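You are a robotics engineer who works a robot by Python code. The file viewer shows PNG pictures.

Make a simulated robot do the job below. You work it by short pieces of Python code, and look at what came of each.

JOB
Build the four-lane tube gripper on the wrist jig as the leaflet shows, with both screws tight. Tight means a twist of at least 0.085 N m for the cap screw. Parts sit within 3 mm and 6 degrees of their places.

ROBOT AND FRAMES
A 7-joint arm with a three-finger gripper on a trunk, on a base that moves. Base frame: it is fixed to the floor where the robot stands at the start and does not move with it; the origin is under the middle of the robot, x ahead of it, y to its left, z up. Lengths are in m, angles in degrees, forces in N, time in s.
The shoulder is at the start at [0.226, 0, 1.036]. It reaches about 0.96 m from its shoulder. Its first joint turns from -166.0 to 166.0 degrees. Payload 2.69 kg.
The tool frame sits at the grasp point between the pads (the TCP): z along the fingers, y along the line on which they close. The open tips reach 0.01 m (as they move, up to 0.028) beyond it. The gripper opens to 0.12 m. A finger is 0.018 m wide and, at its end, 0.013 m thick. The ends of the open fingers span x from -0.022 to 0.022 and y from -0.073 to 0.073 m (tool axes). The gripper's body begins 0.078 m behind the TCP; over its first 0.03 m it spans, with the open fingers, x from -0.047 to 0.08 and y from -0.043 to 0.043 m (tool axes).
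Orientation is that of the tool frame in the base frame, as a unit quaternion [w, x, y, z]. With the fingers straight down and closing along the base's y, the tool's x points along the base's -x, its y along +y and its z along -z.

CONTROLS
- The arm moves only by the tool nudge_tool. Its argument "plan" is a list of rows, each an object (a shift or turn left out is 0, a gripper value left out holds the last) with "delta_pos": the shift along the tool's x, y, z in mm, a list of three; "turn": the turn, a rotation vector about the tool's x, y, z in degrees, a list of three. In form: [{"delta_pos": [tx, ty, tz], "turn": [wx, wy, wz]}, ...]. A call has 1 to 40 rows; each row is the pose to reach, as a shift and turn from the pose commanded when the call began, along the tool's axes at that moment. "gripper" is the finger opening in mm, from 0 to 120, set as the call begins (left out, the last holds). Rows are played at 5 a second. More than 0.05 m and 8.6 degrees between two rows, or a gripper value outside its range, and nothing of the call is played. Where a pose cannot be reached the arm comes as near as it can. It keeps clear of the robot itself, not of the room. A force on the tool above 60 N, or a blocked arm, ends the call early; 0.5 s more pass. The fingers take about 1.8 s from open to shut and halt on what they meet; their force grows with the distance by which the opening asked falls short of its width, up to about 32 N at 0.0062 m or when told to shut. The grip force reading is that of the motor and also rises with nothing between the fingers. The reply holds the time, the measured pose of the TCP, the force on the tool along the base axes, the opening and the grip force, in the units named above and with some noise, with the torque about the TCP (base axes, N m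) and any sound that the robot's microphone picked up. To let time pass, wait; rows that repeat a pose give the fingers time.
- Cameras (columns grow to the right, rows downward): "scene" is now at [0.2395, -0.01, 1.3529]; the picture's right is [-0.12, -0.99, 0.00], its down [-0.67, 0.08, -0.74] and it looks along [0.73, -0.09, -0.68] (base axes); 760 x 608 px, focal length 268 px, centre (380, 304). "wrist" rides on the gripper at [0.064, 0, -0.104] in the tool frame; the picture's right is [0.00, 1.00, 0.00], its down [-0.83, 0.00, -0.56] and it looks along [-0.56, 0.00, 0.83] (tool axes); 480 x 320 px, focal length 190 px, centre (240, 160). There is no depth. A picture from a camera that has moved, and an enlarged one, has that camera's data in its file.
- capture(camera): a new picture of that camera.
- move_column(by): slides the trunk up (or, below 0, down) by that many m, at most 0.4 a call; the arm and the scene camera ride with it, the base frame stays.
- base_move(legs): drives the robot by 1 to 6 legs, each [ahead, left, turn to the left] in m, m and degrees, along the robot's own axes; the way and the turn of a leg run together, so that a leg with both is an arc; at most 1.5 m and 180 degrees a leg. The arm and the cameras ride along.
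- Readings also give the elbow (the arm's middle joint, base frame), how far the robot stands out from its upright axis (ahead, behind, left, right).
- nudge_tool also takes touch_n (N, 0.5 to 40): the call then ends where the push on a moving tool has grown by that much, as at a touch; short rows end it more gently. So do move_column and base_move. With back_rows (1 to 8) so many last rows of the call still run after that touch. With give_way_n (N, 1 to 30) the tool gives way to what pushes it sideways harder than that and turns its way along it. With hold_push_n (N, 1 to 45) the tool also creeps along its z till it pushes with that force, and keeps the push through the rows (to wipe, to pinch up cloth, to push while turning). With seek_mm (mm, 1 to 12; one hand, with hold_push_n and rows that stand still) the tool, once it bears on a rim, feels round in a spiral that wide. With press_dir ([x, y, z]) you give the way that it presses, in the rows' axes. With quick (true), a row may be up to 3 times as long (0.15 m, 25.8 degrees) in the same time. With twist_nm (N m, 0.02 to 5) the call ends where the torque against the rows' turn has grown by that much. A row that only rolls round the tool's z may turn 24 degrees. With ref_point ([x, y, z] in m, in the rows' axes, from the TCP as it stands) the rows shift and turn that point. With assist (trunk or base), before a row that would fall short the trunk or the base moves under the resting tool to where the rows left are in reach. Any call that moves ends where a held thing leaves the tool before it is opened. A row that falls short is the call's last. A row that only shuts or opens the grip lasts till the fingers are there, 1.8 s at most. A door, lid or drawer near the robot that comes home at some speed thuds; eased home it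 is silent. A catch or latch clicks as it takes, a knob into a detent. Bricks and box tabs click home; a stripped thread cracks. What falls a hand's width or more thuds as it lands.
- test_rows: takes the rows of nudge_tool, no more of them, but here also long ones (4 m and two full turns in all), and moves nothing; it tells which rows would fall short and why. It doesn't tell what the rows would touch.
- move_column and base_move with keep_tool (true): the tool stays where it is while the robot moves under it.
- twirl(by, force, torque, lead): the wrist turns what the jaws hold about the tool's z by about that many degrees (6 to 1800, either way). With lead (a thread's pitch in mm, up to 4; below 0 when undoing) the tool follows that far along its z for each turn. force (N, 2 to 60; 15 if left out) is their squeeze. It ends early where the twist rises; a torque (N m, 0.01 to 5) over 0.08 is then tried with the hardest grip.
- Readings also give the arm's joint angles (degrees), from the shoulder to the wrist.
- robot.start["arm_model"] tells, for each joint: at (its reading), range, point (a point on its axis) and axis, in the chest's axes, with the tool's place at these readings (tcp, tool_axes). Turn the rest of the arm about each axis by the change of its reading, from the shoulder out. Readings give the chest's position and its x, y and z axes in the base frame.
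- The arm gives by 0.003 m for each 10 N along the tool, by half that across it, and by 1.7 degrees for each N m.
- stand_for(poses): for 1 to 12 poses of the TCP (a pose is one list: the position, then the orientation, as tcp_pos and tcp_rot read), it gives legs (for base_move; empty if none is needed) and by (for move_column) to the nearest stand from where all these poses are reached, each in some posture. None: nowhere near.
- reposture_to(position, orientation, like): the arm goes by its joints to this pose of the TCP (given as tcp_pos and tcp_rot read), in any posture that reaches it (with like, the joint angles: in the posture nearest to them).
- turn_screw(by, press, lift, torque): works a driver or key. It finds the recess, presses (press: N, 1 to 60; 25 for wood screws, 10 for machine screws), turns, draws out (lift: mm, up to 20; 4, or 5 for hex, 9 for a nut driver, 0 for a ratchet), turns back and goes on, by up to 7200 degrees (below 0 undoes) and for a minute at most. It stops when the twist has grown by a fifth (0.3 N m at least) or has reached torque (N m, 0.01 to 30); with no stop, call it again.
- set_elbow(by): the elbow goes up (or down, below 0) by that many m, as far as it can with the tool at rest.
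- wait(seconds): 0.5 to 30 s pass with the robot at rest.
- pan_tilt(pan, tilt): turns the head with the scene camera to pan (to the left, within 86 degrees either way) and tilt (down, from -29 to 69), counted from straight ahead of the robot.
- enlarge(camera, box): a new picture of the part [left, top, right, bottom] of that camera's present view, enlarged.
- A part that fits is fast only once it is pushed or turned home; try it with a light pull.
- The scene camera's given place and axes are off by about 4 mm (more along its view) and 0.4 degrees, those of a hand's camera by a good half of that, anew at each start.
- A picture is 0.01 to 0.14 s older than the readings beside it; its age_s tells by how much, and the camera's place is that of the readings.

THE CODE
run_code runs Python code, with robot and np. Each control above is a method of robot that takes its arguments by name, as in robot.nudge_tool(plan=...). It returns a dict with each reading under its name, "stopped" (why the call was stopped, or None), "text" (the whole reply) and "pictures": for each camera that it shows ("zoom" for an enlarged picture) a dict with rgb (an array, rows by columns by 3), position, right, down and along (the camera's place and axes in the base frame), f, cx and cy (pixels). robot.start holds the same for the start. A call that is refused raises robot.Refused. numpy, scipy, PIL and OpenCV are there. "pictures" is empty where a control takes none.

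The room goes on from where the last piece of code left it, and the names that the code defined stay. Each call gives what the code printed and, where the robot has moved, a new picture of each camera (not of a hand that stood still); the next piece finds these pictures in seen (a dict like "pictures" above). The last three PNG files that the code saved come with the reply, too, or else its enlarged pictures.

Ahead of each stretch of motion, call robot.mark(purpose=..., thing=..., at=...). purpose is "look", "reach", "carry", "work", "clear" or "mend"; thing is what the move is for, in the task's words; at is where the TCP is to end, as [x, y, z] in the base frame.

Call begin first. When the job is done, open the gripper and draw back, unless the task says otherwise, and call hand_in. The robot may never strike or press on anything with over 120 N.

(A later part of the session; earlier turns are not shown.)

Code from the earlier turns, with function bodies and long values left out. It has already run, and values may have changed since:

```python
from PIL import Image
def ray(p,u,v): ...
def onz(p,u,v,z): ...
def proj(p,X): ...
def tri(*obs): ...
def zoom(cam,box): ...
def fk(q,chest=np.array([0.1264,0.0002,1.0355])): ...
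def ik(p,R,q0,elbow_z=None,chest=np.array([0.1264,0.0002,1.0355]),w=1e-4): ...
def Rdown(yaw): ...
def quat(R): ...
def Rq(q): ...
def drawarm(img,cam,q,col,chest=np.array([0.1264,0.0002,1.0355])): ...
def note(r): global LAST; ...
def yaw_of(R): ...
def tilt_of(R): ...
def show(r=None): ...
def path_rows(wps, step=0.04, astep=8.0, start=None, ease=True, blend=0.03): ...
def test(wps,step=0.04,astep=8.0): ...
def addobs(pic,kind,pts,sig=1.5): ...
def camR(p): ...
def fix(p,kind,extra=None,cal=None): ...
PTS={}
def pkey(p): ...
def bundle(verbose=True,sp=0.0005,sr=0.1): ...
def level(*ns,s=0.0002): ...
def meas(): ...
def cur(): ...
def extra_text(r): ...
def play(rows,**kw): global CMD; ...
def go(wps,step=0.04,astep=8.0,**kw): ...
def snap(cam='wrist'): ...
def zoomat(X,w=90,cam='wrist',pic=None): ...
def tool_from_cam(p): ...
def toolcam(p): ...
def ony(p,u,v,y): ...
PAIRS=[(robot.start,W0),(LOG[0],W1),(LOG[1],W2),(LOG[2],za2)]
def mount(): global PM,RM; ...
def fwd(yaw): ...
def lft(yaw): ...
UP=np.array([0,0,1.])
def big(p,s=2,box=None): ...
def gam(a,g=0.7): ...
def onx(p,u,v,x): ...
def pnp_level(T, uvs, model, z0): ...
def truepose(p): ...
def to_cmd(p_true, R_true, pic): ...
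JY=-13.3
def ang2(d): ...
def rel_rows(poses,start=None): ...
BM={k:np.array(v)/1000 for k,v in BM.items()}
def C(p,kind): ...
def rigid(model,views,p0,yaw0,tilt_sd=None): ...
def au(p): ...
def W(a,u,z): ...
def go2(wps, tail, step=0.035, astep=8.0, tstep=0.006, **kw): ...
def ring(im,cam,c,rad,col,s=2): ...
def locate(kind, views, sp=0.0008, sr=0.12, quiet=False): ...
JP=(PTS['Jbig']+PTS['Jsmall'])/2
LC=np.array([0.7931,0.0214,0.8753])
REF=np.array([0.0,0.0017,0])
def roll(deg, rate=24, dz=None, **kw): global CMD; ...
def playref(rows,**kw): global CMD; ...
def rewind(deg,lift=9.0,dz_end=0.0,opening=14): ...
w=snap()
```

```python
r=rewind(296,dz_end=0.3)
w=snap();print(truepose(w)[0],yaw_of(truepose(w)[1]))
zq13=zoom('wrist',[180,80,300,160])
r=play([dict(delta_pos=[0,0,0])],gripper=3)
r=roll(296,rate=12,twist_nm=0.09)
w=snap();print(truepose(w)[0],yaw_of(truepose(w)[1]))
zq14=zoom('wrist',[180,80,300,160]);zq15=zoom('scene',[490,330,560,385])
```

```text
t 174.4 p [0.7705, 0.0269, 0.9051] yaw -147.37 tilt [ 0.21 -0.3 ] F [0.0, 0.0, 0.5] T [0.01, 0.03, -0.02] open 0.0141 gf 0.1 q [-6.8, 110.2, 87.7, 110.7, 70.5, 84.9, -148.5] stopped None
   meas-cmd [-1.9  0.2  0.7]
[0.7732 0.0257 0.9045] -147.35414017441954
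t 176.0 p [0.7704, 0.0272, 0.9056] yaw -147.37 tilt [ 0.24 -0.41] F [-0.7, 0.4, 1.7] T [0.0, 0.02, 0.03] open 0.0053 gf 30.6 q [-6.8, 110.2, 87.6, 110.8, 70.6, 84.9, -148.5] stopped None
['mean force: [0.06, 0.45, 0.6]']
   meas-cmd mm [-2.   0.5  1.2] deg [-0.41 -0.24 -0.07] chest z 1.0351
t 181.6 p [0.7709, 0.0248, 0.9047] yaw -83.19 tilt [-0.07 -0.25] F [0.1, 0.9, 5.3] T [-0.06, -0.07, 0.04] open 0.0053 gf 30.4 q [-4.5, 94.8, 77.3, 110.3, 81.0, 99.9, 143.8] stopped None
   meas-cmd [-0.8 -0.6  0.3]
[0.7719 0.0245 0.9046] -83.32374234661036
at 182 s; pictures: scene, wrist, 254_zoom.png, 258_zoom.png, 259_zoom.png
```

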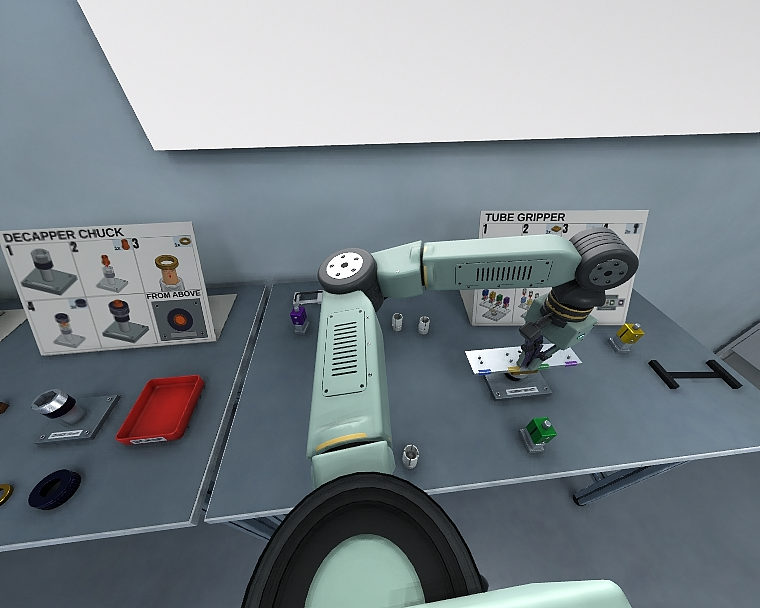

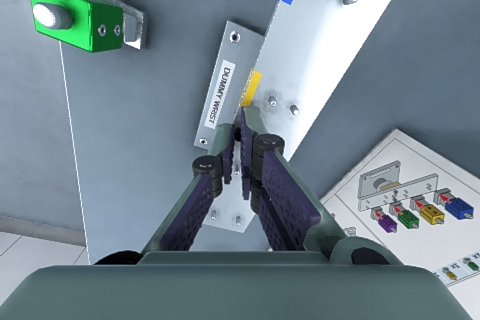

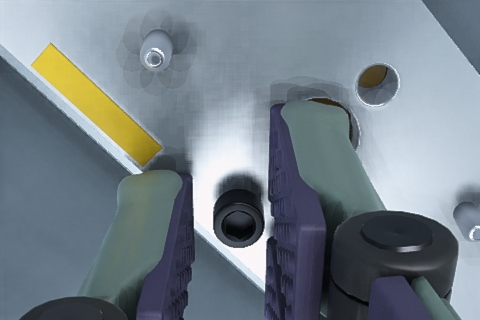

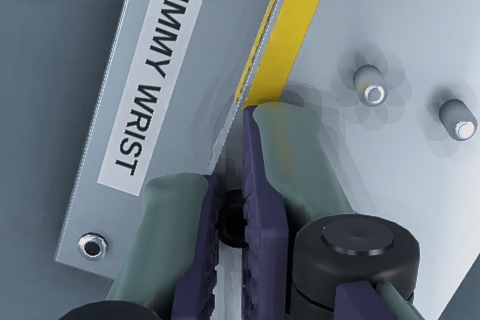

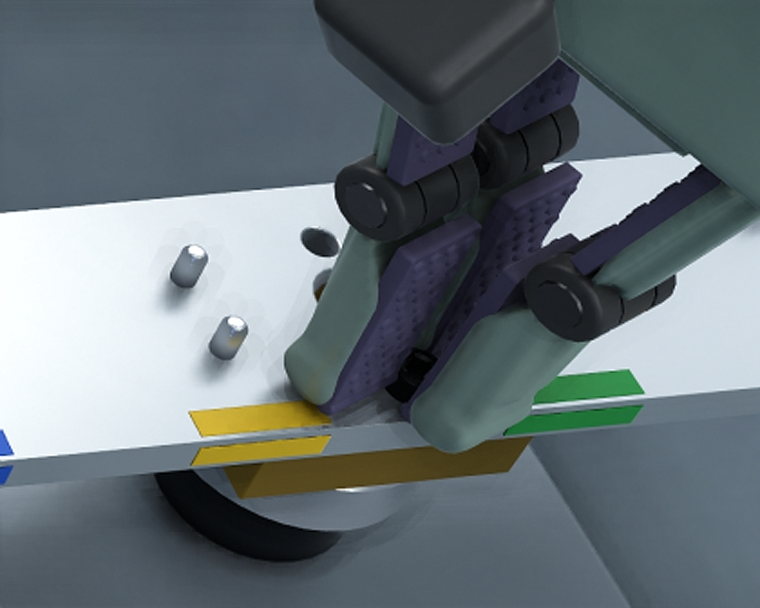

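```python
r=play([dict(delta_pos=[0,0,-1.0])],gripper=0)
r=roll(10,rate=2.5,twist_nm=0.15)
print(r['text'])
zq16=zoom('wrist',[210,118,266,155])
```

```text
t 182.1 p [0.771, 0.0247, 0.9048] yaw -83.35 tilt [-0.15 -0.17] F [-1.8, 3.8, 1.0] T [0.04, 0.0, 0.0] open 0.0053 gf 30.7 q [-4.4, 94.8, 77.3, 110.2, 80.9, 100.0, 143.9] stopped None
   meas-cmd mm [-0.7 -0.7 -0.6] deg [-0.17  0.15 -0.05] chest z 1.0329
t 183.4 p [0.771, 0.025, 0.9048] yaw -93.24 tilt [-0.24  0.09] F [-1.7, 1.4, -0.9] T [0.03, 0.04, -0.03] open 0.0053 gf 30.4 q [-4.3, 94.3, 77.0, 110.1, 81.1, 100.5, 153.7] stopped None
   meas-cmd [-0.7 -0.7 -0.6]
t: 183.4
tcp_pos: [0.771, 0.025, 0.9048]
tcp_rot: [-0.002, 0.727, 0.687, -0.001]
wrist_force: [-1.7, 1.4, -0.9]
torque: [0.03, 0.04, -0.03]
opening: 0.0053
gripper_force: 30.4
joint angles: [-4.3, 94.3, 77.0, 110.1, 81.1, 100.5, 153.7]
elbow: [0.9141, 0.3511, 1.0689]
joints allow a turn about the tool's z of: [20.0, -330.0]
trunk travel left (down, up): [-0.61, 0.003]
robot x, y, heading: [0.3455, 0.4827, -12.3]
stands out: [0.648, 0.306, 0.306, 0.404]
chest position: [0.4674, 0.4551, 1.0329]
chest axes: [[0.9767, -0.2147, 0.0], [0.2147, 0.9767, 0.0001], [0.0, -0.0001, 1.0]]
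head pan, tilt: [-6.9, 42.5]
at 183 s; pictures: scene, wrist, 263_zoom.png
```

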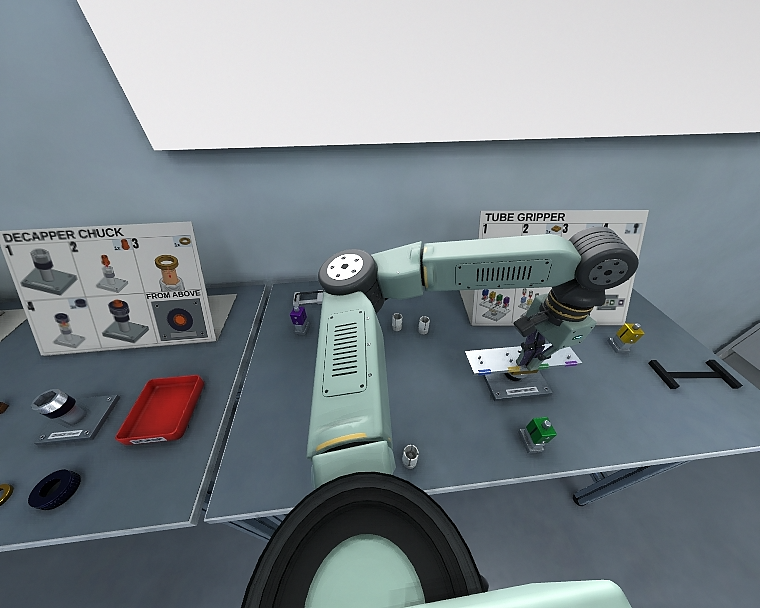

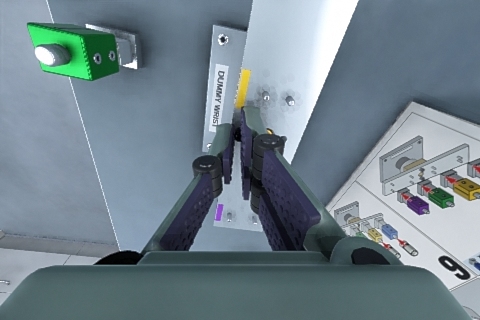

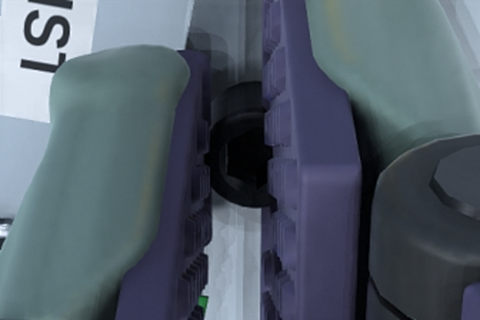

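```python
r=play([dict(delta_pos=[0,0,0])],gripper=14)
zq17=zoom('wrist',[195,85,285,150]);zq18=zoom('scene',[512,350,542,376]);zq19=zoom('scene',[460,325,590,410])
def headview(*its):
    ims=[]
    for pic,s,box in its:
        a=gam(big(pic,s,box),0.45);ims.append(a)
    H=max(a.shape[0] for a in ims)
    Image.fromarray(np.hstack([np.pad(a,((0,H-a.shape[0]),(0,0),(0,0))) for a in ims])).save('a.png')
headview((zq17,4,(180,170,300,300)),(zq18,1,(150,50,600,570)))
```

```text
t 183.9 p [0.7702, 0.0242, 0.9072] yaw -93.24 tilt [-0.4   0.09] F [0.0, 0.2, 0.5] T [-0.03, 0.01, 0.0] open 0.0137 gf 0.1 q [-4.3, 94.4, 76.8, 110.0, 81.0, 100.6, 153.7] stopped None
['mean force: [-0.72, 0.49, -0.64]']
   meas-cmd mm [-1.5 -1.5  1.8] deg [0.09 0.4  0.06] chest z 1.033
at 184 s; pictures: scene, wrist, a.png
```

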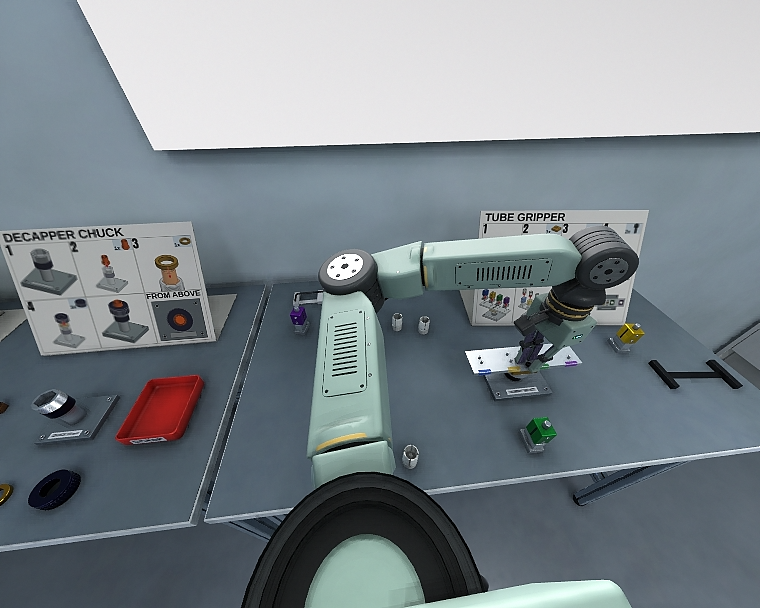

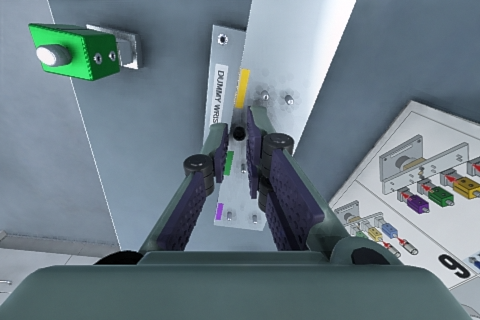

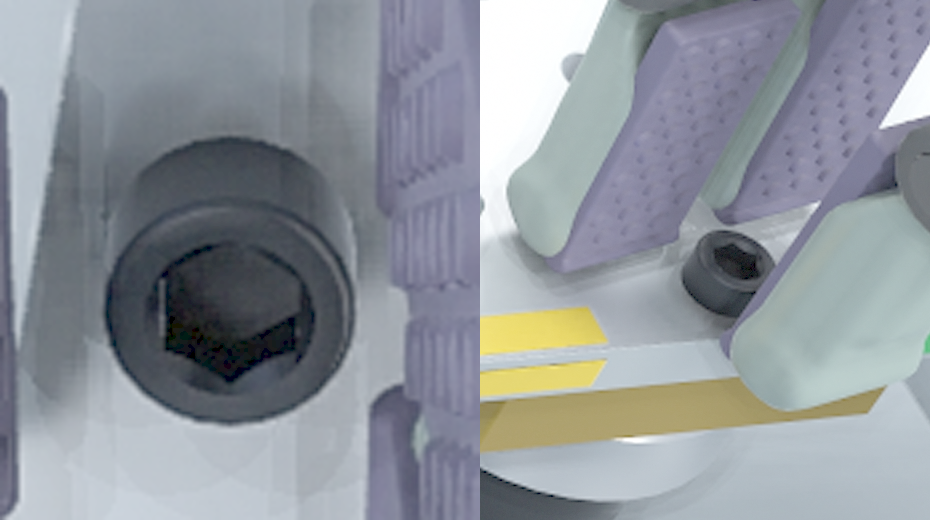

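```python
zq20=zoom('wrist',[150,10,360,150])
Image.fromarray(np.hstack([zq20['rgb'],zq19['rgb'][180:500,0:760]])).save('a.png')
```

```text
at 184 s; pictures: a.png
```

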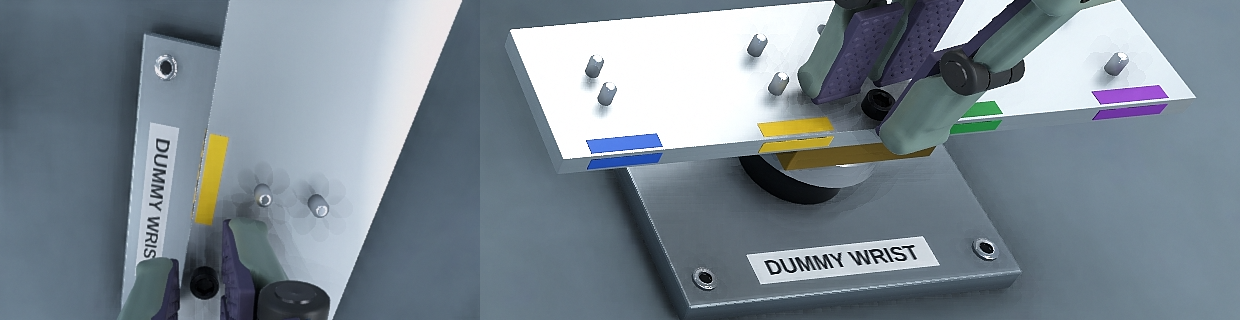

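```python
locate('s',[(zq19,dict(JsFL=(224,457),JsFR=(505,428),JFL=(208,487),JFR=(540,451)),1.2)])
locate('w',[(zq20,dict(JFL=(144,34),JsFL=(166,67),LpYb=(264,200),LpYf=(322,211)),1.0)])
X,e=tri((C(zq17,'w'),237.7,248),(C(zq18,'s'),408,311));a,R=truepose(zq17);print(X,e,X[2]-0.8753,a,R.T@(X-a)*1000)
vs=[(C(zq19,'s'),dict(pBb=(129,266),pBf=(117,239),pYb=(302,256),pYf=(280,218),pPb=(641,236),FR=(30,210),BR=(83,340),BL=(715,277)),1.2)]
kb=rigid(BM,vs,[0.793,0.021,0.875],-103,tilt_sd=0.05)
```

```text
locate s [ 0.2  0.1 -0. ] [-0.04  0.02 -0.  ] res [-0.6  0.4 -1.  -0.1  1.3 -0.3  0.5  0.1]
locate w [-0.1 -1.4  0.3] [ 0.    0.01 -0.03] res [ 0.2  0.3 -0.   0.6 -0.2 -0.4  0.  -0.7]
[0.7732 0.0254 0.8807] [0.5, 0.5] 0.005405921848644302 [0.7716 0.0256 0.905 ] [-0.0871  1.67   24.257 ]
rigid [0.7933 0.0206 0.8747] tilt [-0.  0.] yaw -103.29 sd [0.52 0.88 1.12] [0.05 0.05 0.13] max res 0.9
at 184 s; pictures: none, as the robot has not moved
```

```python
def rewind(deg,lift=9.0,dz_end=0.0,opening=14,is_open=False):
    mid=deg-16;n=int(np.ceil(mid/23.9))
    rows=([] if is_open else [dict(delta_pos=[0,0,0],turn=[0,0,0])])+[dict(delta_pos=[0,0,-lift*0.65],turn=[0,0,0]),dict(delta_pos=[0,0,-lift],turn=[0,0,-8])]
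    rows+=[dict(delta_pos=[0,0,-lift],turn=[0,0,round(-8-mid*(i+1)/n,2)]) for i in range(n)]
    rows+=[dict(delta_pos=[0,0,z],turn=[0,0,-deg]) for z in (-lift*0.7,-lift*0.3+dz_end,dz_end)]
    return playref(rows,gripper=opening)
r=rewind(280,dz_end=0.6,is_open=True)
w=snap();print(truepose(w)[0],yaw_of(truepose(w)[1]))
zq21=zoom('wrist',[195,85,285,150])
r=play([dict(delta_pos=[0,0,0])],gripper=0)
r=roll(270,rate=7,twist_nm=0.13)
zq22=zoom('wrist',[195,85,285,150])
headview((zq21,3,(160,150,320,320)),(zq22,3,(160,150,320,320)))
```

```text
t 187.6 p [0.7723, 0.0262, 0.9049] yaw -173.12 tilt [ 0.12 -0.11] F [-0.2, 0.8, -0.2] T [0.02, 0.02, 0.0] open 0.0137 gf 0.0 q [-6.7, 109.1, 86.9, 110.4, 71.1, 86.1, -122.9] stopped None
   meas-cmd [-0.6 -0.7  0.1]
[0.7728 0.0271 0.9046] -173.12767249662053
t 188.6 p [0.7721, 0.0267, 0.9049] yaw -173.12 tilt [0.11 0.01] F [-1.4, 2.1, -0.6] T [0.02, -0.02, 0.04] open 0.0048 gf 31.3 q [-6.7, 109.2, 86.9, 110.4, 71.1, 86.1, -122.9] stopped None
['mean force: [-0.22, 0.62, 0.08]']
   meas-cmd mm [-0.8 -0.2  0.1] deg [ 0.01 -0.11  0.18] chest z 1.0326
t 194.8 p [0.7745, 0.0242, 0.9044] yaw 78.48 tilt [ 0.16 -0.02] F [0.5, 0.4, 0.7] T [-0.01, 0.02, 0.02] open 0.0048 gf 30.8 q [-5.4, 99.3, 80.6, 110.0, 78.0, 95.6, -16.8] stopped stopped in row 17: the torque grew by the amount asked; the commanded pose is now the measured one
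['stopped in row 17: the torque grew by the amount asked; the commanded pose is now the measured one']
   meas-cmd [ 0.1 -1.1 -0.4]
at 195 s; pictures: scene, wrist, a.png
```

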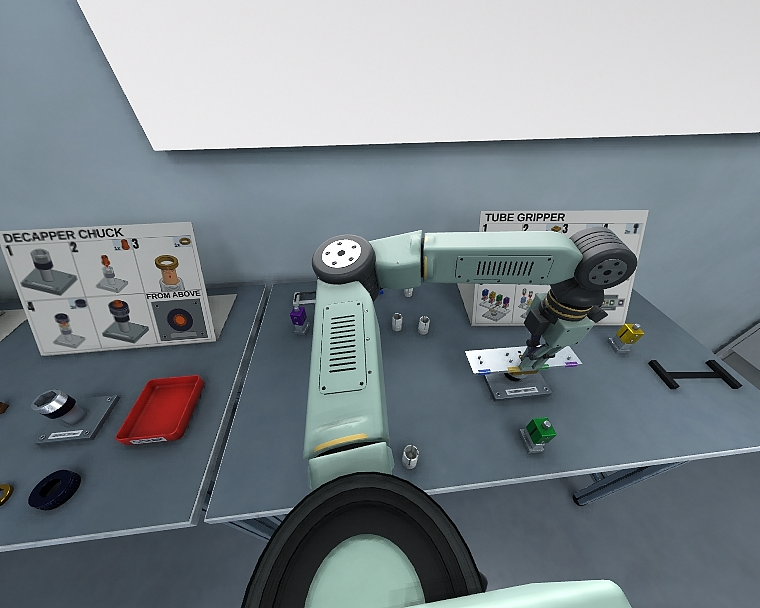

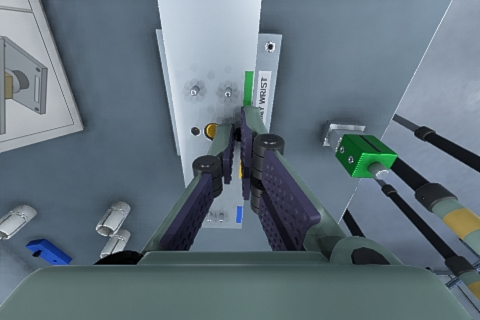

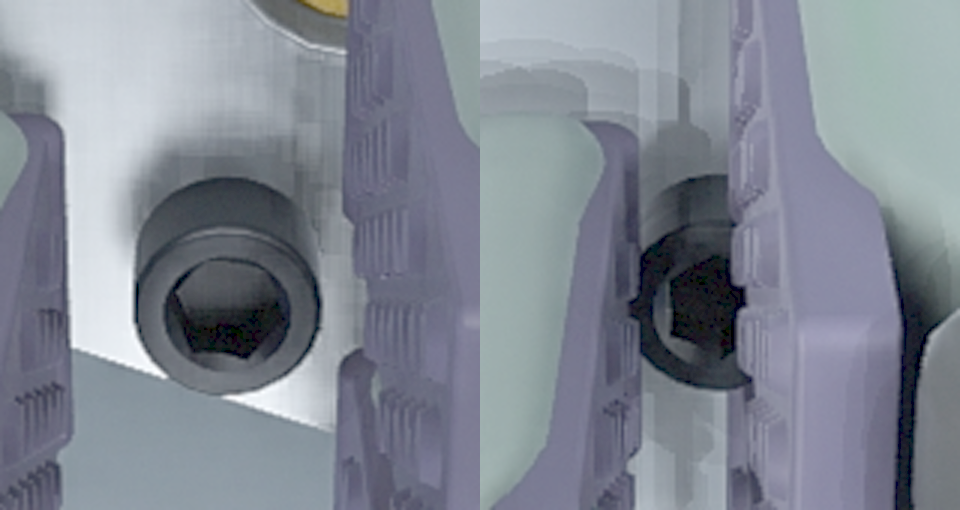

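```python
CMD=None
r=roll(12,rate=2.5,twist_nm=0.25)
zq23=zoom('wrist',[195,85,285,150])
headview((zq22,3,(160,150,320,320)),(zq23,3,(160,150,320,320)))
```

```text
t 196.8 p [0.7746, 0.0242, 0.9044] yaw 66.49 tilt [-0.06  0.1 ] F [-0.3, -0.3, 1.1] T [-0.02, 0.0, 0.12] open 0.0048 gf 30.8 q [-5.3, 98.6, 80.1, 109.9, 78.5, 96.3, -4.9] stopped None
   meas-cmd [0.2 0.3 0. ]
at 197 s; pictures: scene, wrist, a.png
```

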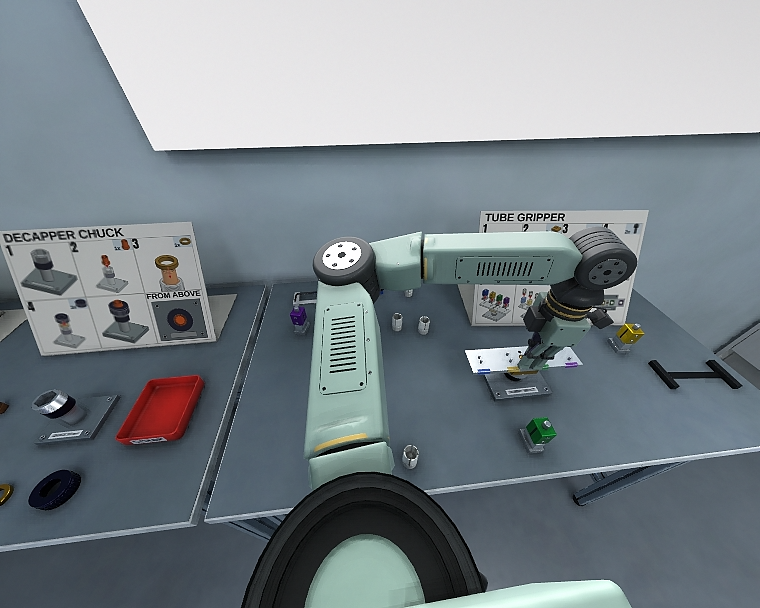

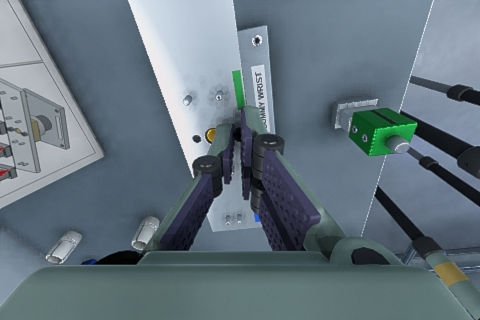

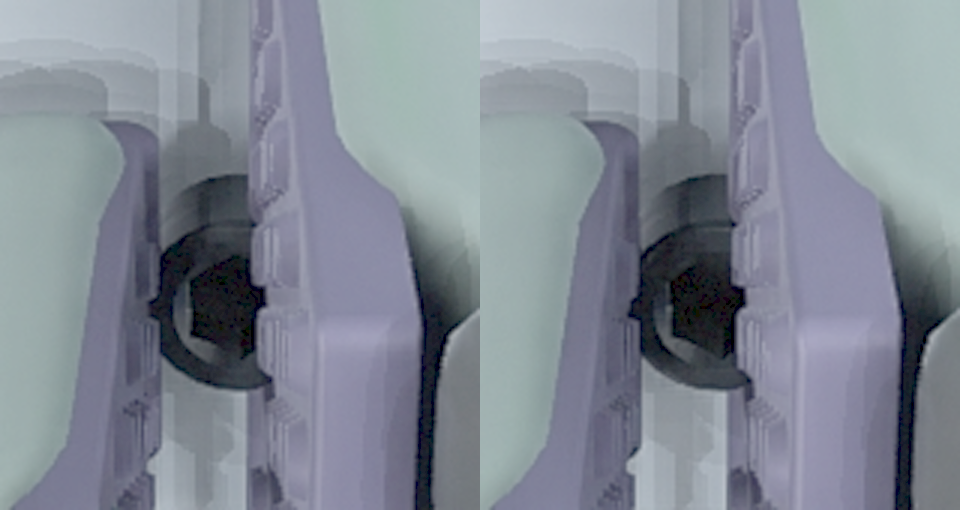

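```python
r=roll(6,rate=2.5,twist_nm=0.1)
r=note(robot.wait(seconds=0.5));show(r);extra_text(r)
zq24=zoom('scene',[460,325,590,410])
zq25=zoom('wrist',[195,85,285,150])
Image.fromarray(np.hstack([gam(big(zq25,2,(160,150,320,310)),0.45),zq24['rgb'][180:500,0:760]])).save('a.png')
```

```text
t 197.6 p [0.7745, 0.024, 0.9044] yaw 60.67 tilt [-0.1  -0.06] F [0.2, 0.4, -0.1] T [0.02, -0.03, 0.16] open 0.0048 gf 30.2 q [-5.2, 98.3, 79.9, 109.9, 78.7, 96.6, 0.8] stopped None
   meas-cmd [0.1 0.2 0. ]
t 198.1 p [0.7745, 0.024, 0.9044] yaw 60.51 tilt [-0.1  -0.06] F [-0.7, -0.8, -0.3] T [0.01, 0.0, 0.04] open 0.0048 gf 30.7 q [-5.2, 98.2, 79.8, 109.9, 78.7, 96.7, 1.0] stopped None
['mean force: [0.12, 0.14, 0.3]']
at 198 s; pictures: scene, wrist, a.png
```

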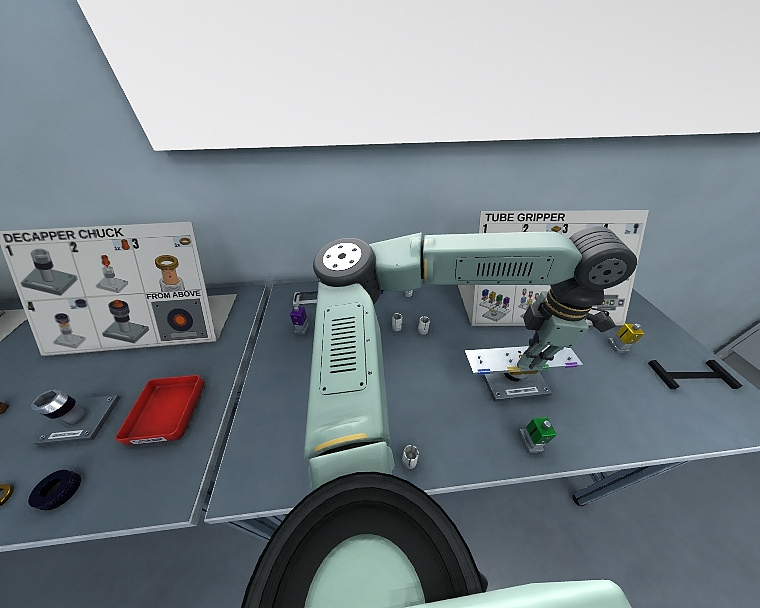

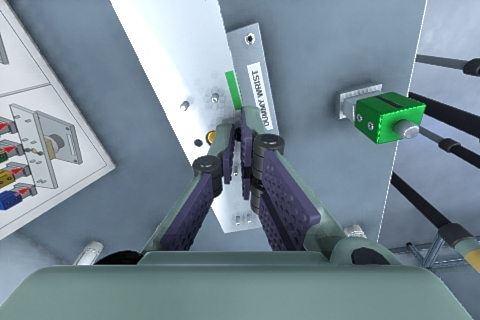

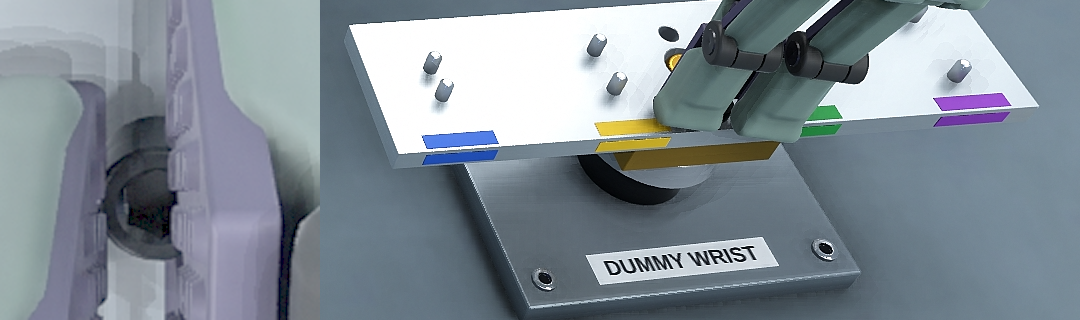

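```python
robot.mark(purpose='clear',thing='cap screw',at=[0.780,0.024,0.93])
r=play([dict(delta_pos=[0,0,0])],gripper=16)
p0,R0=cur()
r=go([(p0+UP*0.014,R0),([0.790,0.022,0.925],Rdown(76.7))],step=0.012,gripper=16)
w=snap();PAIRS.append((r,w))
zr1=zoom('wrist',[150,10,330,130]);zr2=zoom('wrist',[180,110,300,220]);zr3=zoom('scene',[460,325,590,410])
```

```text
t 198.7 p [0.7745, 0.024, 0.9044] yaw 60.51 tilt [-0.1  -0.06] F [0.4, -0.1, -0.4] T [-0.03, 0.03, -0.02] open 0.0161 gf 0.0 q [-5.2, 98.2, 79.8, 109.9, 78.7, 96.6, 1.0] stopped None
['mean force: [-0.13, -0.47, 0.21]']
   meas-cmd mm [0.1 0.2 0. ] deg [-0.04  0.26  0.03] chest z 1.033
t 200.2 p [0.7901, 0.0208, 0.9259] yaw 76.76 tilt [-0.07  0.09] F [-1.3, -0.8, 0.5] T [-0.02, -0.02, -0.01] open 0.0161 gf 0.2 q [-5.7, 100.9, 79.1, 106.6, 76.2, 97.1, -11.9] stopped None
   meas-cmd mm [ 0.1 -1.2  0.9] deg [0.09 0.07 0.06] chest z 1.033
at 200 s; pictures: scene, wrist, 289_zoom.png, 290_zoom.png, 291_zoom.png
```

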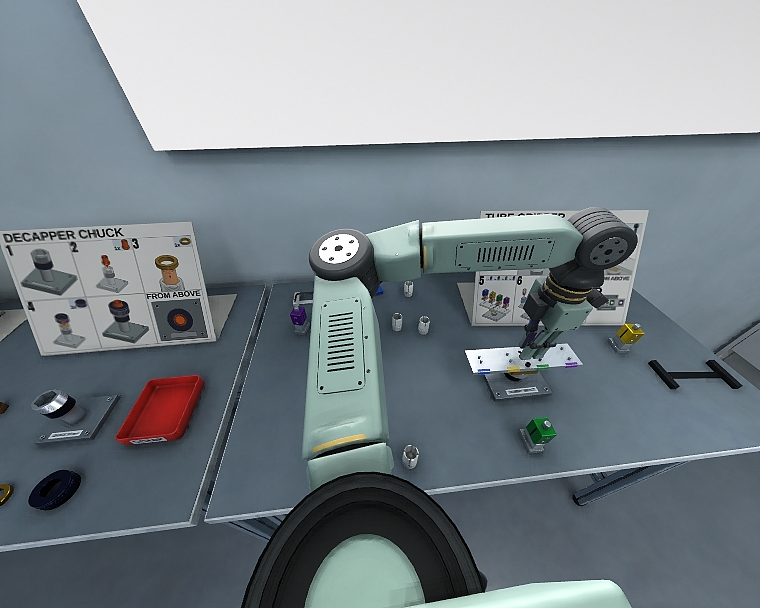

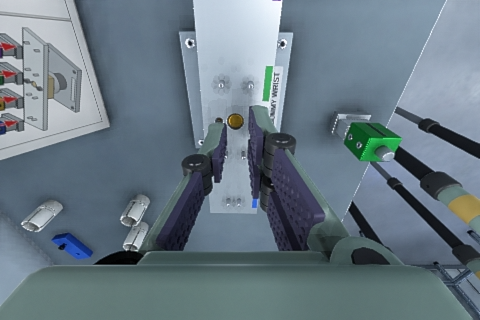

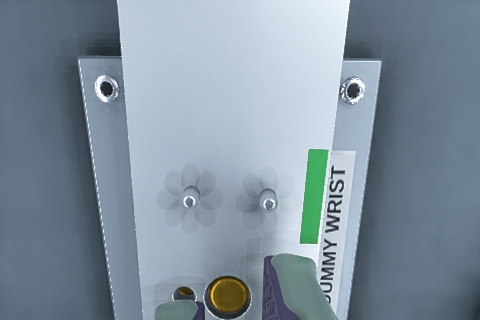

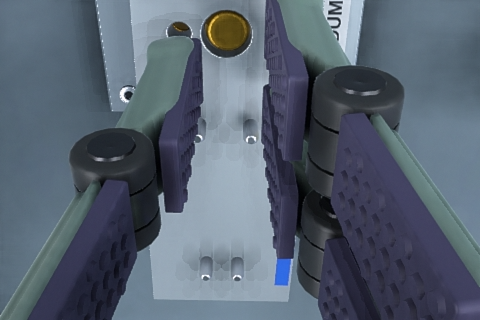

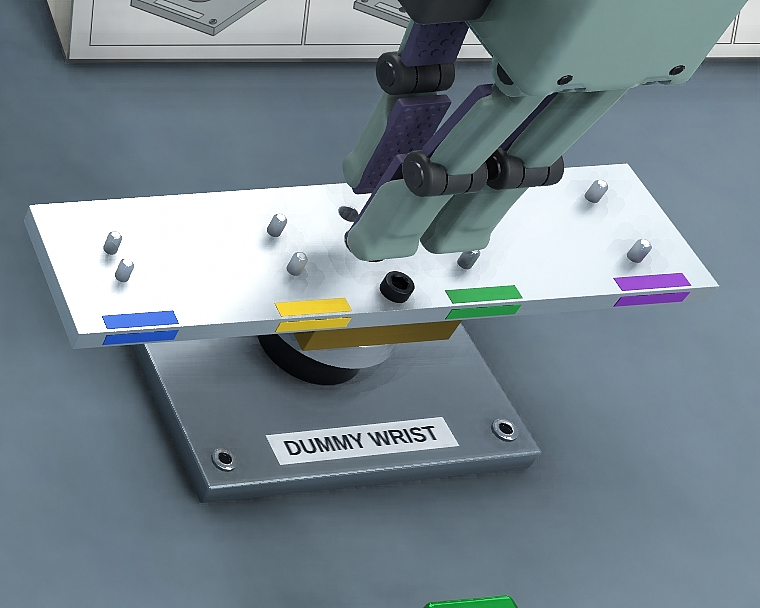

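```python
locate('s',[(zr3,dict(JsFL=(223,458),JsFR=(505,429),JFL=(207,488),JFR=(540,452)),1.2)],quiet=True)
locate('w',[(zr1,dict(JBR=(78,58),JFR=(382,60),JsBR=(106,89),JsFR=(353,91)),1.0),(zr2,dict(JsBL=(128,94),JBL=(111,110)),1.0)])
vw=[(C(zr1,'w'),dict(h=(228,298),pGb=(269,203),pGf=(190,202)),0.8),(C(zr2,'w'),dict(h=(226,34),pYb=(251,139),pBb=(237,277),pBf=(205,277),FR=(153,298),BR=(288,301)),1)]
vs=[(C(zr3,'s'),dict(pBb=(127,263),pBf=(115,236),pYb=(301,256),pYf=(280,218),pPb=(644,244),pPf=(601,185),FR=(29,205),BR=(79,334),BL=(719,286),FL=(627,164)),1.2)]
rigid(BM,vw,[0.793,0.021,0.875],-103,tilt_sd=0.1);rigid(BM,vs,[0.793,0.021,0.875],-103,tilt_sd=0.1)
kb7=rigid(BM,vw+vs,[0.793,0.021,0.875],-103,tilt_sd=0.1)
print('back hole',kb7[0]+kb7[2]@BM['hf'],'thread',JP+0.014*fwd(JY),'front hole',kb7[0]+kb7[2]@BM['hb'])
print('head',onx(C(zr3,'s'),400,283,0.7733),ony(C(zr3,'s'),400,283,0.0257))
```

```text
locate w [ 0.2 -0.3  0.1] [ 0.    0.04 -0.06] res [-0.2 -0.9 -0.9 -0.9  1.2  0.3 -0.5  0.4  0.8  0.7  0.   0.3]
rigid [0.7927 0.0213 0.8756] tilt [-0.01  0.  ] yaw -104.79 sd [0.13 0.29 0.57] [0.1  0.1  0.11] max res 1.2
rigid [0.793  0.0203 0.8743] tilt [0.   0.01] yaw -104.78 sd [0.46 0.8  0.96] [0.1  0.1  0.11] max res 0.6
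rigid [0.7926 0.0212 0.8754] tilt [ 0.03 -0.  ] yaw -104.76 sd [0.09 0.12 0.18] [0.08 0.1  0.07] max res 1.4
back hole [0.8062 0.0177 0.8754] thread [0.8065 0.0183 0.8598] front hole [0.7733 0.0263 0.8754]
head [0.7733 0.0244 0.8791] [0.7726 0.0257 0.8806]
at 200 s; pictures: none, as the robot has not moved
```

```python
robot.mark(purpose='mend',thing='lane bar',at=[LC[0],LC[1],0.894])
Rt=Rdown(76.9);pt=np.array([0.7928,0.0214,0.894])-Rt@np.array([0,0.0005,0])
pc,Rc=to_cmd(pt,Rt,zr1)
r=play(rel_rows([(pc+UP*z/1000,Rc) for z in (30,29,27,22,14,7,2,0)]),gripper=68)
zr4=zoom('wrist',[120,20,360,180])
r=play([dict(delta_pos=[0,0,0])]*3,gripper=0)
zr5=zoom('wrist',[120,20,360,180]);zr6=zoom('wrist',[150,120,330,240]);zr7=zoom('scene',[460,325,590,410])
```

```text
t 202.3 p [0.7928, 0.0222, 0.8946] yaw 76.76 tilt [-0.07  0.09] F [-0.1, -0.5, -0.8] T [-0.02, 0.03, 0.0] open 0.0677 gf 0.1 q [-6.2, 98.7, 82.2, 108.1, 79.2, 94.6, -12.1] stopped None
   meas-cmd mm [0.7 0.8 1.8] deg [ 0.09  0.07 -0.08] chest z 1.033
t 203.4 p [0.7931, 0.0223, 0.8945] yaw 76.76 tilt [0. 0.] F [0.3, 0.4, 0.0] T [0.02, 0.0, 0.0] open 0.0559 gf 31.8 q [-6.2, 98.7, 82.2, 108.1, 79.2, 94.6, -12.1] stopped None
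['mean force: [0.23, -0.04, -0.04]']
   meas-cmd mm [1.  0.9 1.7] deg [ 0.    0.   -0.08] chest z 1.033
at 203 s; pictures: scene, wrist, 296_zoom.png, 297_zoom.png, 298_zoom.png
```

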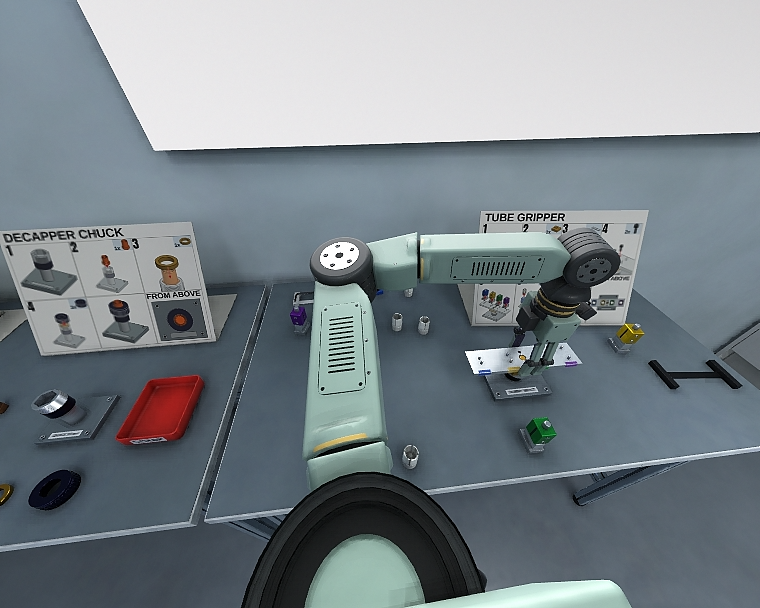

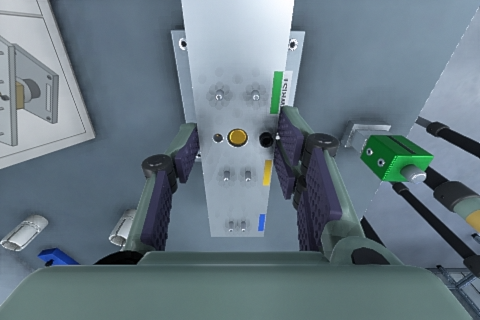

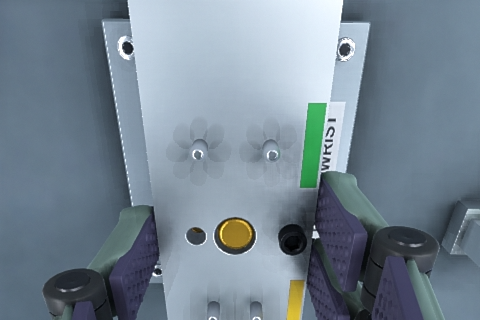

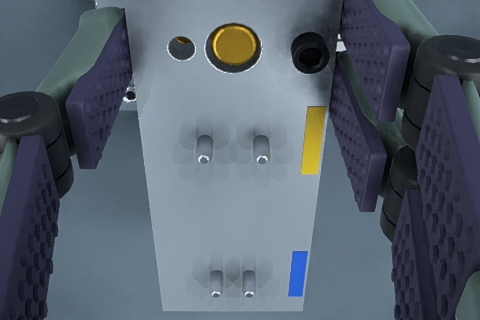

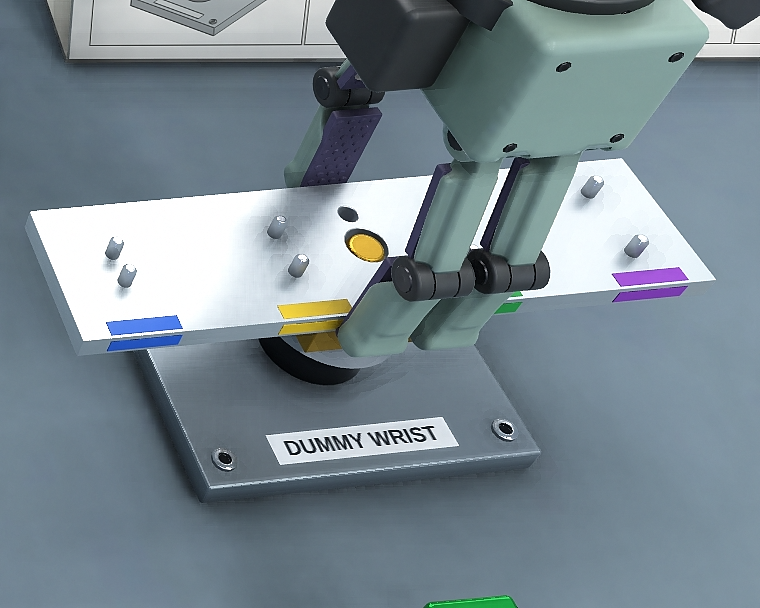

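```python
locate('w',[(zr5,dict(JBR=(103,20),JFR=(369,22),JsFR=(345,48),JsBR=(127,47)),0.8)],quiet=True)
vw=[(C(zr5,'w'),dict(h=(235,236),hf=(196,236),pGb=(272,155),pGf=(198,155)),0.8),(C(zr6,'w'),dict(h=(233,48),hf=(181,48),pYb=(262,159),pYf=(204,159),pBb=(250,293),pBf=(216,293),FR=(163,310),BR=(302,311)),1)]
kb8=rigid(BM,vw,[0.793,0.021,0.875],-103,tilt_sd=0.1);print('back hole',kb8[0]+kb8[2]@BM['hf'])
def setbar(kb):
    for k in BM: PTS['L'+k]=kb[0]+kb[2]@BM[k]
setbar(kb8)
p0,R0=cur()
robot.mark(purpose='clear',thing='lane bar',at=[p0[0],p0[1],0.93])
r=play([dict(delta_pos=[0,0,0])],gripper=66)
r=go([(p0+UP*0.028,R0)],step=0.02)
S2p=PTS['S2'].copy();Rs=Rdown(76.7);pt=S2p-Rs@REF;pt[2]=0
robot.mark(purpose='reach',thing='cap screw',at=[pt[0],pt[1],0.844])
wps=[(W(0.80,0.30,0.945),Rs),(W(0.93,0.45,0.94),Rs),(W(1.09,0.483,0.905),Rs),(pt+UP*0.876,Rs)]
r=go2(wps,pt+UP*0.860,step=0.04,gripper=20)
w=snap();PAIRS.append((r,w));print(truepose(w)[0],yaw_of(truepose(w)[1]))
zt1=zoom('wrist',[180,85,300,165])
```

```text
rigid [0.793  0.0217 0.8751] tilt [-0.03  0.01] yaw -103.48 sd [0.11 0.23 0.41] [0.1  0.1  0.11] max res 1.5
back hole [0.8067 0.0185 0.8751]
t 204.0 p [0.793, 0.0223, 0.8945] yaw 76.76 tilt [0. 0.] F [0.5, 1.0, 1.2] T [-0.01, 0.0, 0.01] open 0.0659 gf 0.1 q [-6.2, 98.7, 82.2, 108.1, 79.2, 94.6, -12.1] stopped None
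['mean force: [-0.02, -0.31, 0.41]']
   meas-cmd mm [0.9 0.9 1.7] deg [ 0.    0.   -0.08] chest z 1.033
t 205.0 p [0.7911, 0.0222, 0.9203] yaw 76.76 tilt [0. 0.] F [0.1, -0.9, 0.6] T [0.01, -0.01, -0.04] open 0.0659 gf 0.0 q [-6.0, 100.8, 79.7, 107.0, 76.5, 96.5, -11.8] stopped None
   meas-cmd mm [-1.   0.8 -0.5] deg [ 0.    0.   -0.08] chest z 1.033
t 208.6 p [1.1894, 0.2192, 0.861] yaw 76.93 tilt [0. 0.] F [0.1, -0.7, 0.3] T [0.02, 0.02, 0.0] open 0.0201 gf 0.0 q [-22.8, 95.2, 88.7, 58.5, 86.2, 93.8, 54.9] stopped None
   meas-cmd mm [0.8 0.1 1. ] deg [0.   0.   0.23] chest z 1.035
[1.1899 0.22   0.8601] 76.91386878853879
at 209 s; pictures: scene, wrist, 304_zoom.png
```

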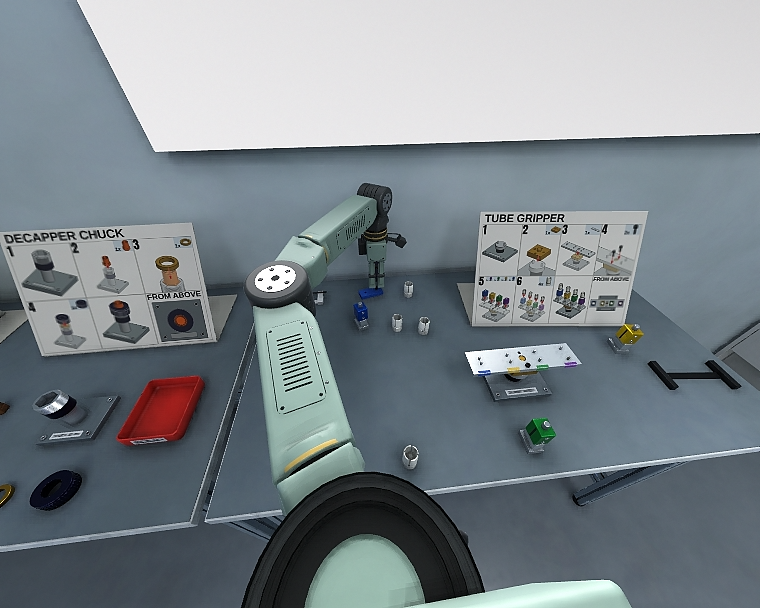

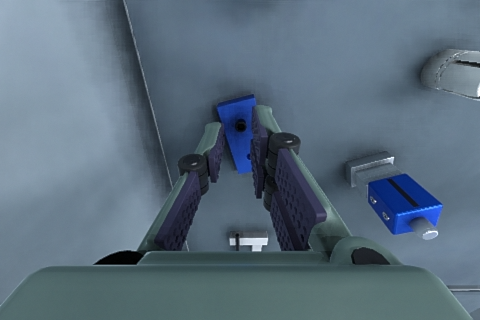

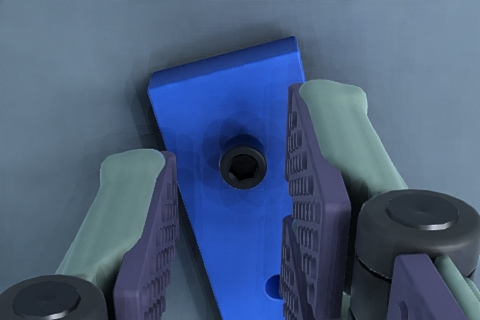

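```python
T=toolcam(zt1);zz=(truepose(zt1)[0][2]+meas()[0][2])/2-0.8212
h=onz(T,243,168,zz)*1000;print(h)
dz=h[2]-21.5
r=play([dict(delta_pos=[round(h[0],2),round(h[1]-1.7,2),round(dz*s,2)]) for s in (0.3,0.6,0.85,1)])
zt2=zoom('wrist',[190,100,280,160])
r=play([dict(delta_pos=[0,0,0])],gripper=0)
robot.mark(purpose='carry',thing='cap screw',at=[0.8065,0.0183,0.908])
r=play([dict(delta_pos=[0,0,-z]) for z in (3,8,15,25,38)])
zt3=zoom('wrist',[190,100,280,160])
Image.fromarray(gam(np.hstack([zt2['rgb'],zt3['rgb']]),0.6)).save('a.png')
```

```text
[ 0.4633  2.94   39.338 ]
t 209.7 p [1.188, 0.2199, 0.842] yaw 76.93 tilt [0. 0.] F [0.9, -0.1, -0.1] T [-0.02, -0.01, 0.0] open 0.0201 gf 0.0 q [-23.3, 93.9, 89.5, 59.6, 86.9, 92.4, 54.4] stopped None
   meas-cmd mm [ 0.7  1.  -0.2] deg [0.   0.   0.23] chest z 1.035
t 210.7 p [1.1863, 0.2198, 0.8422] yaw 76.93 tilt [0. 0.] F [-0.9, 0.1, 0.9] T [0.04, -0.01, 0.0] open 0.0068 gf 32.2 q [-23.2, 93.9, 89.5, 59.6, 86.9, 92.4, 54.3] stopped None
['mean force: [-0.22, -0.12, 0.17]']
   meas-cmd mm [-1.   0.9  0. ] deg [0.   0.   0.23] chest z 1.035
t 212.1 p [1.1883, 0.2179, 0.8777] yaw 76.93 tilt [0. 0.] F [-0.3, 0.3, 1.1] T [0.0, -0.01, 0.04] open 0.0068 gf 31.7 q [-22.5, 96.7, 88.1, 58.0, 85.4, 95.2, 55.0] stopped None
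   meas-cmd mm [ 1.  -1.  -2.5] deg [0.   0.   0.23] chest z 1.035
at 212 s; pictures: scene, wrist, a.png
```

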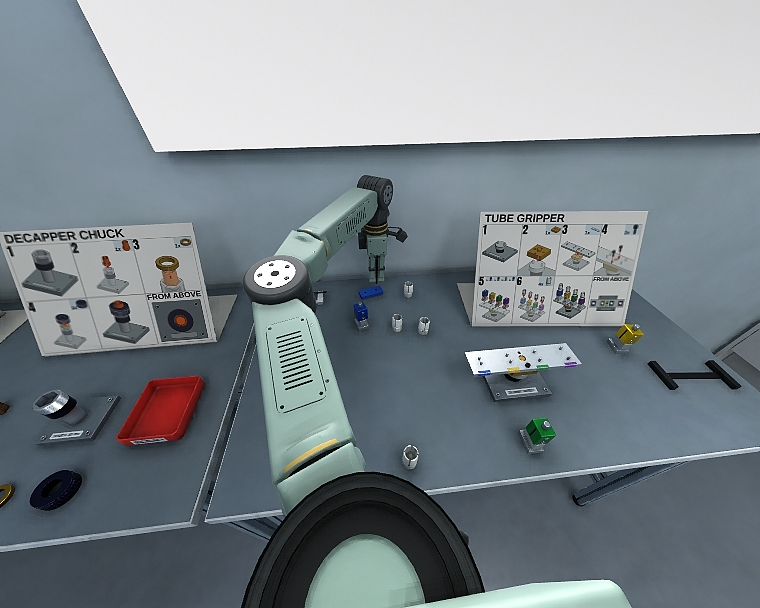

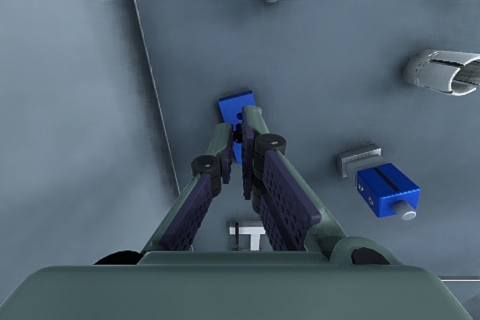

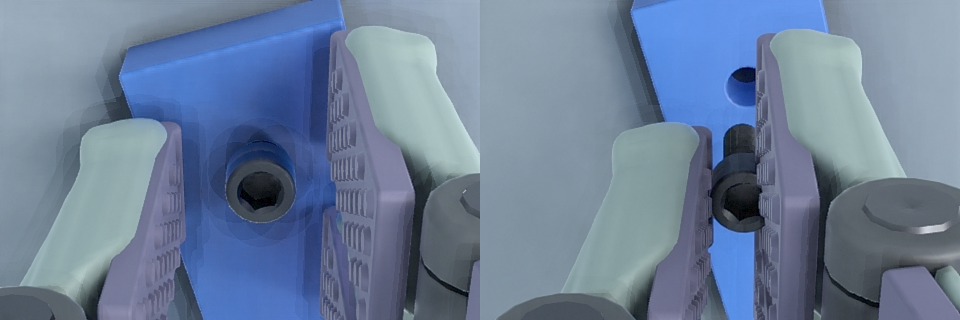

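```python
HB=PTS['Lhf'].copy();Rt=Rdown(200);pt=HB-Rt@REF;pt[2]=0
wps=[(W(1.06,0.47,0.925),Rdown(80)),(W(0.93,0.43,0.95),Rdown(110)),(W(0.80,0.23,0.95),Rdown(193)),(pt+UP*0.941,Rt)]
r=go2(wps,pt+UP*0.925,step=0.035,tstep=0.005,astep=8.4)
w=snap();PAIRS.append((r,w));print(truepose(w)[0],yaw_of(truepose(w)[1]))
zt4=zoom('wrist',[190,90,280,150]);zt5=zoom('wrist',[130,30,370,190])
```

```text
t 216.8 p [0.8054, 0.0217, 0.926] yaw -159.85 tilt [0.07 0.25] F [0.2, -0.4, 0.1] T [-0.01, 0.01, -0.02] open 0.0068 gf 32.0 q [-7.3, 108.2, 84.9, 104.8, 71.1, 90.3, -130.8] stopped None
   meas-cmd mm [-0.7  1.6  1. ] deg [ 0.25 -0.07  0.15] chest z 1.0337
[0.8065 0.0205 0.9256] -160.01384948850915
at 217 s; pictures: scene, wrist, 314_zoom.png, 315_zoom.png
```

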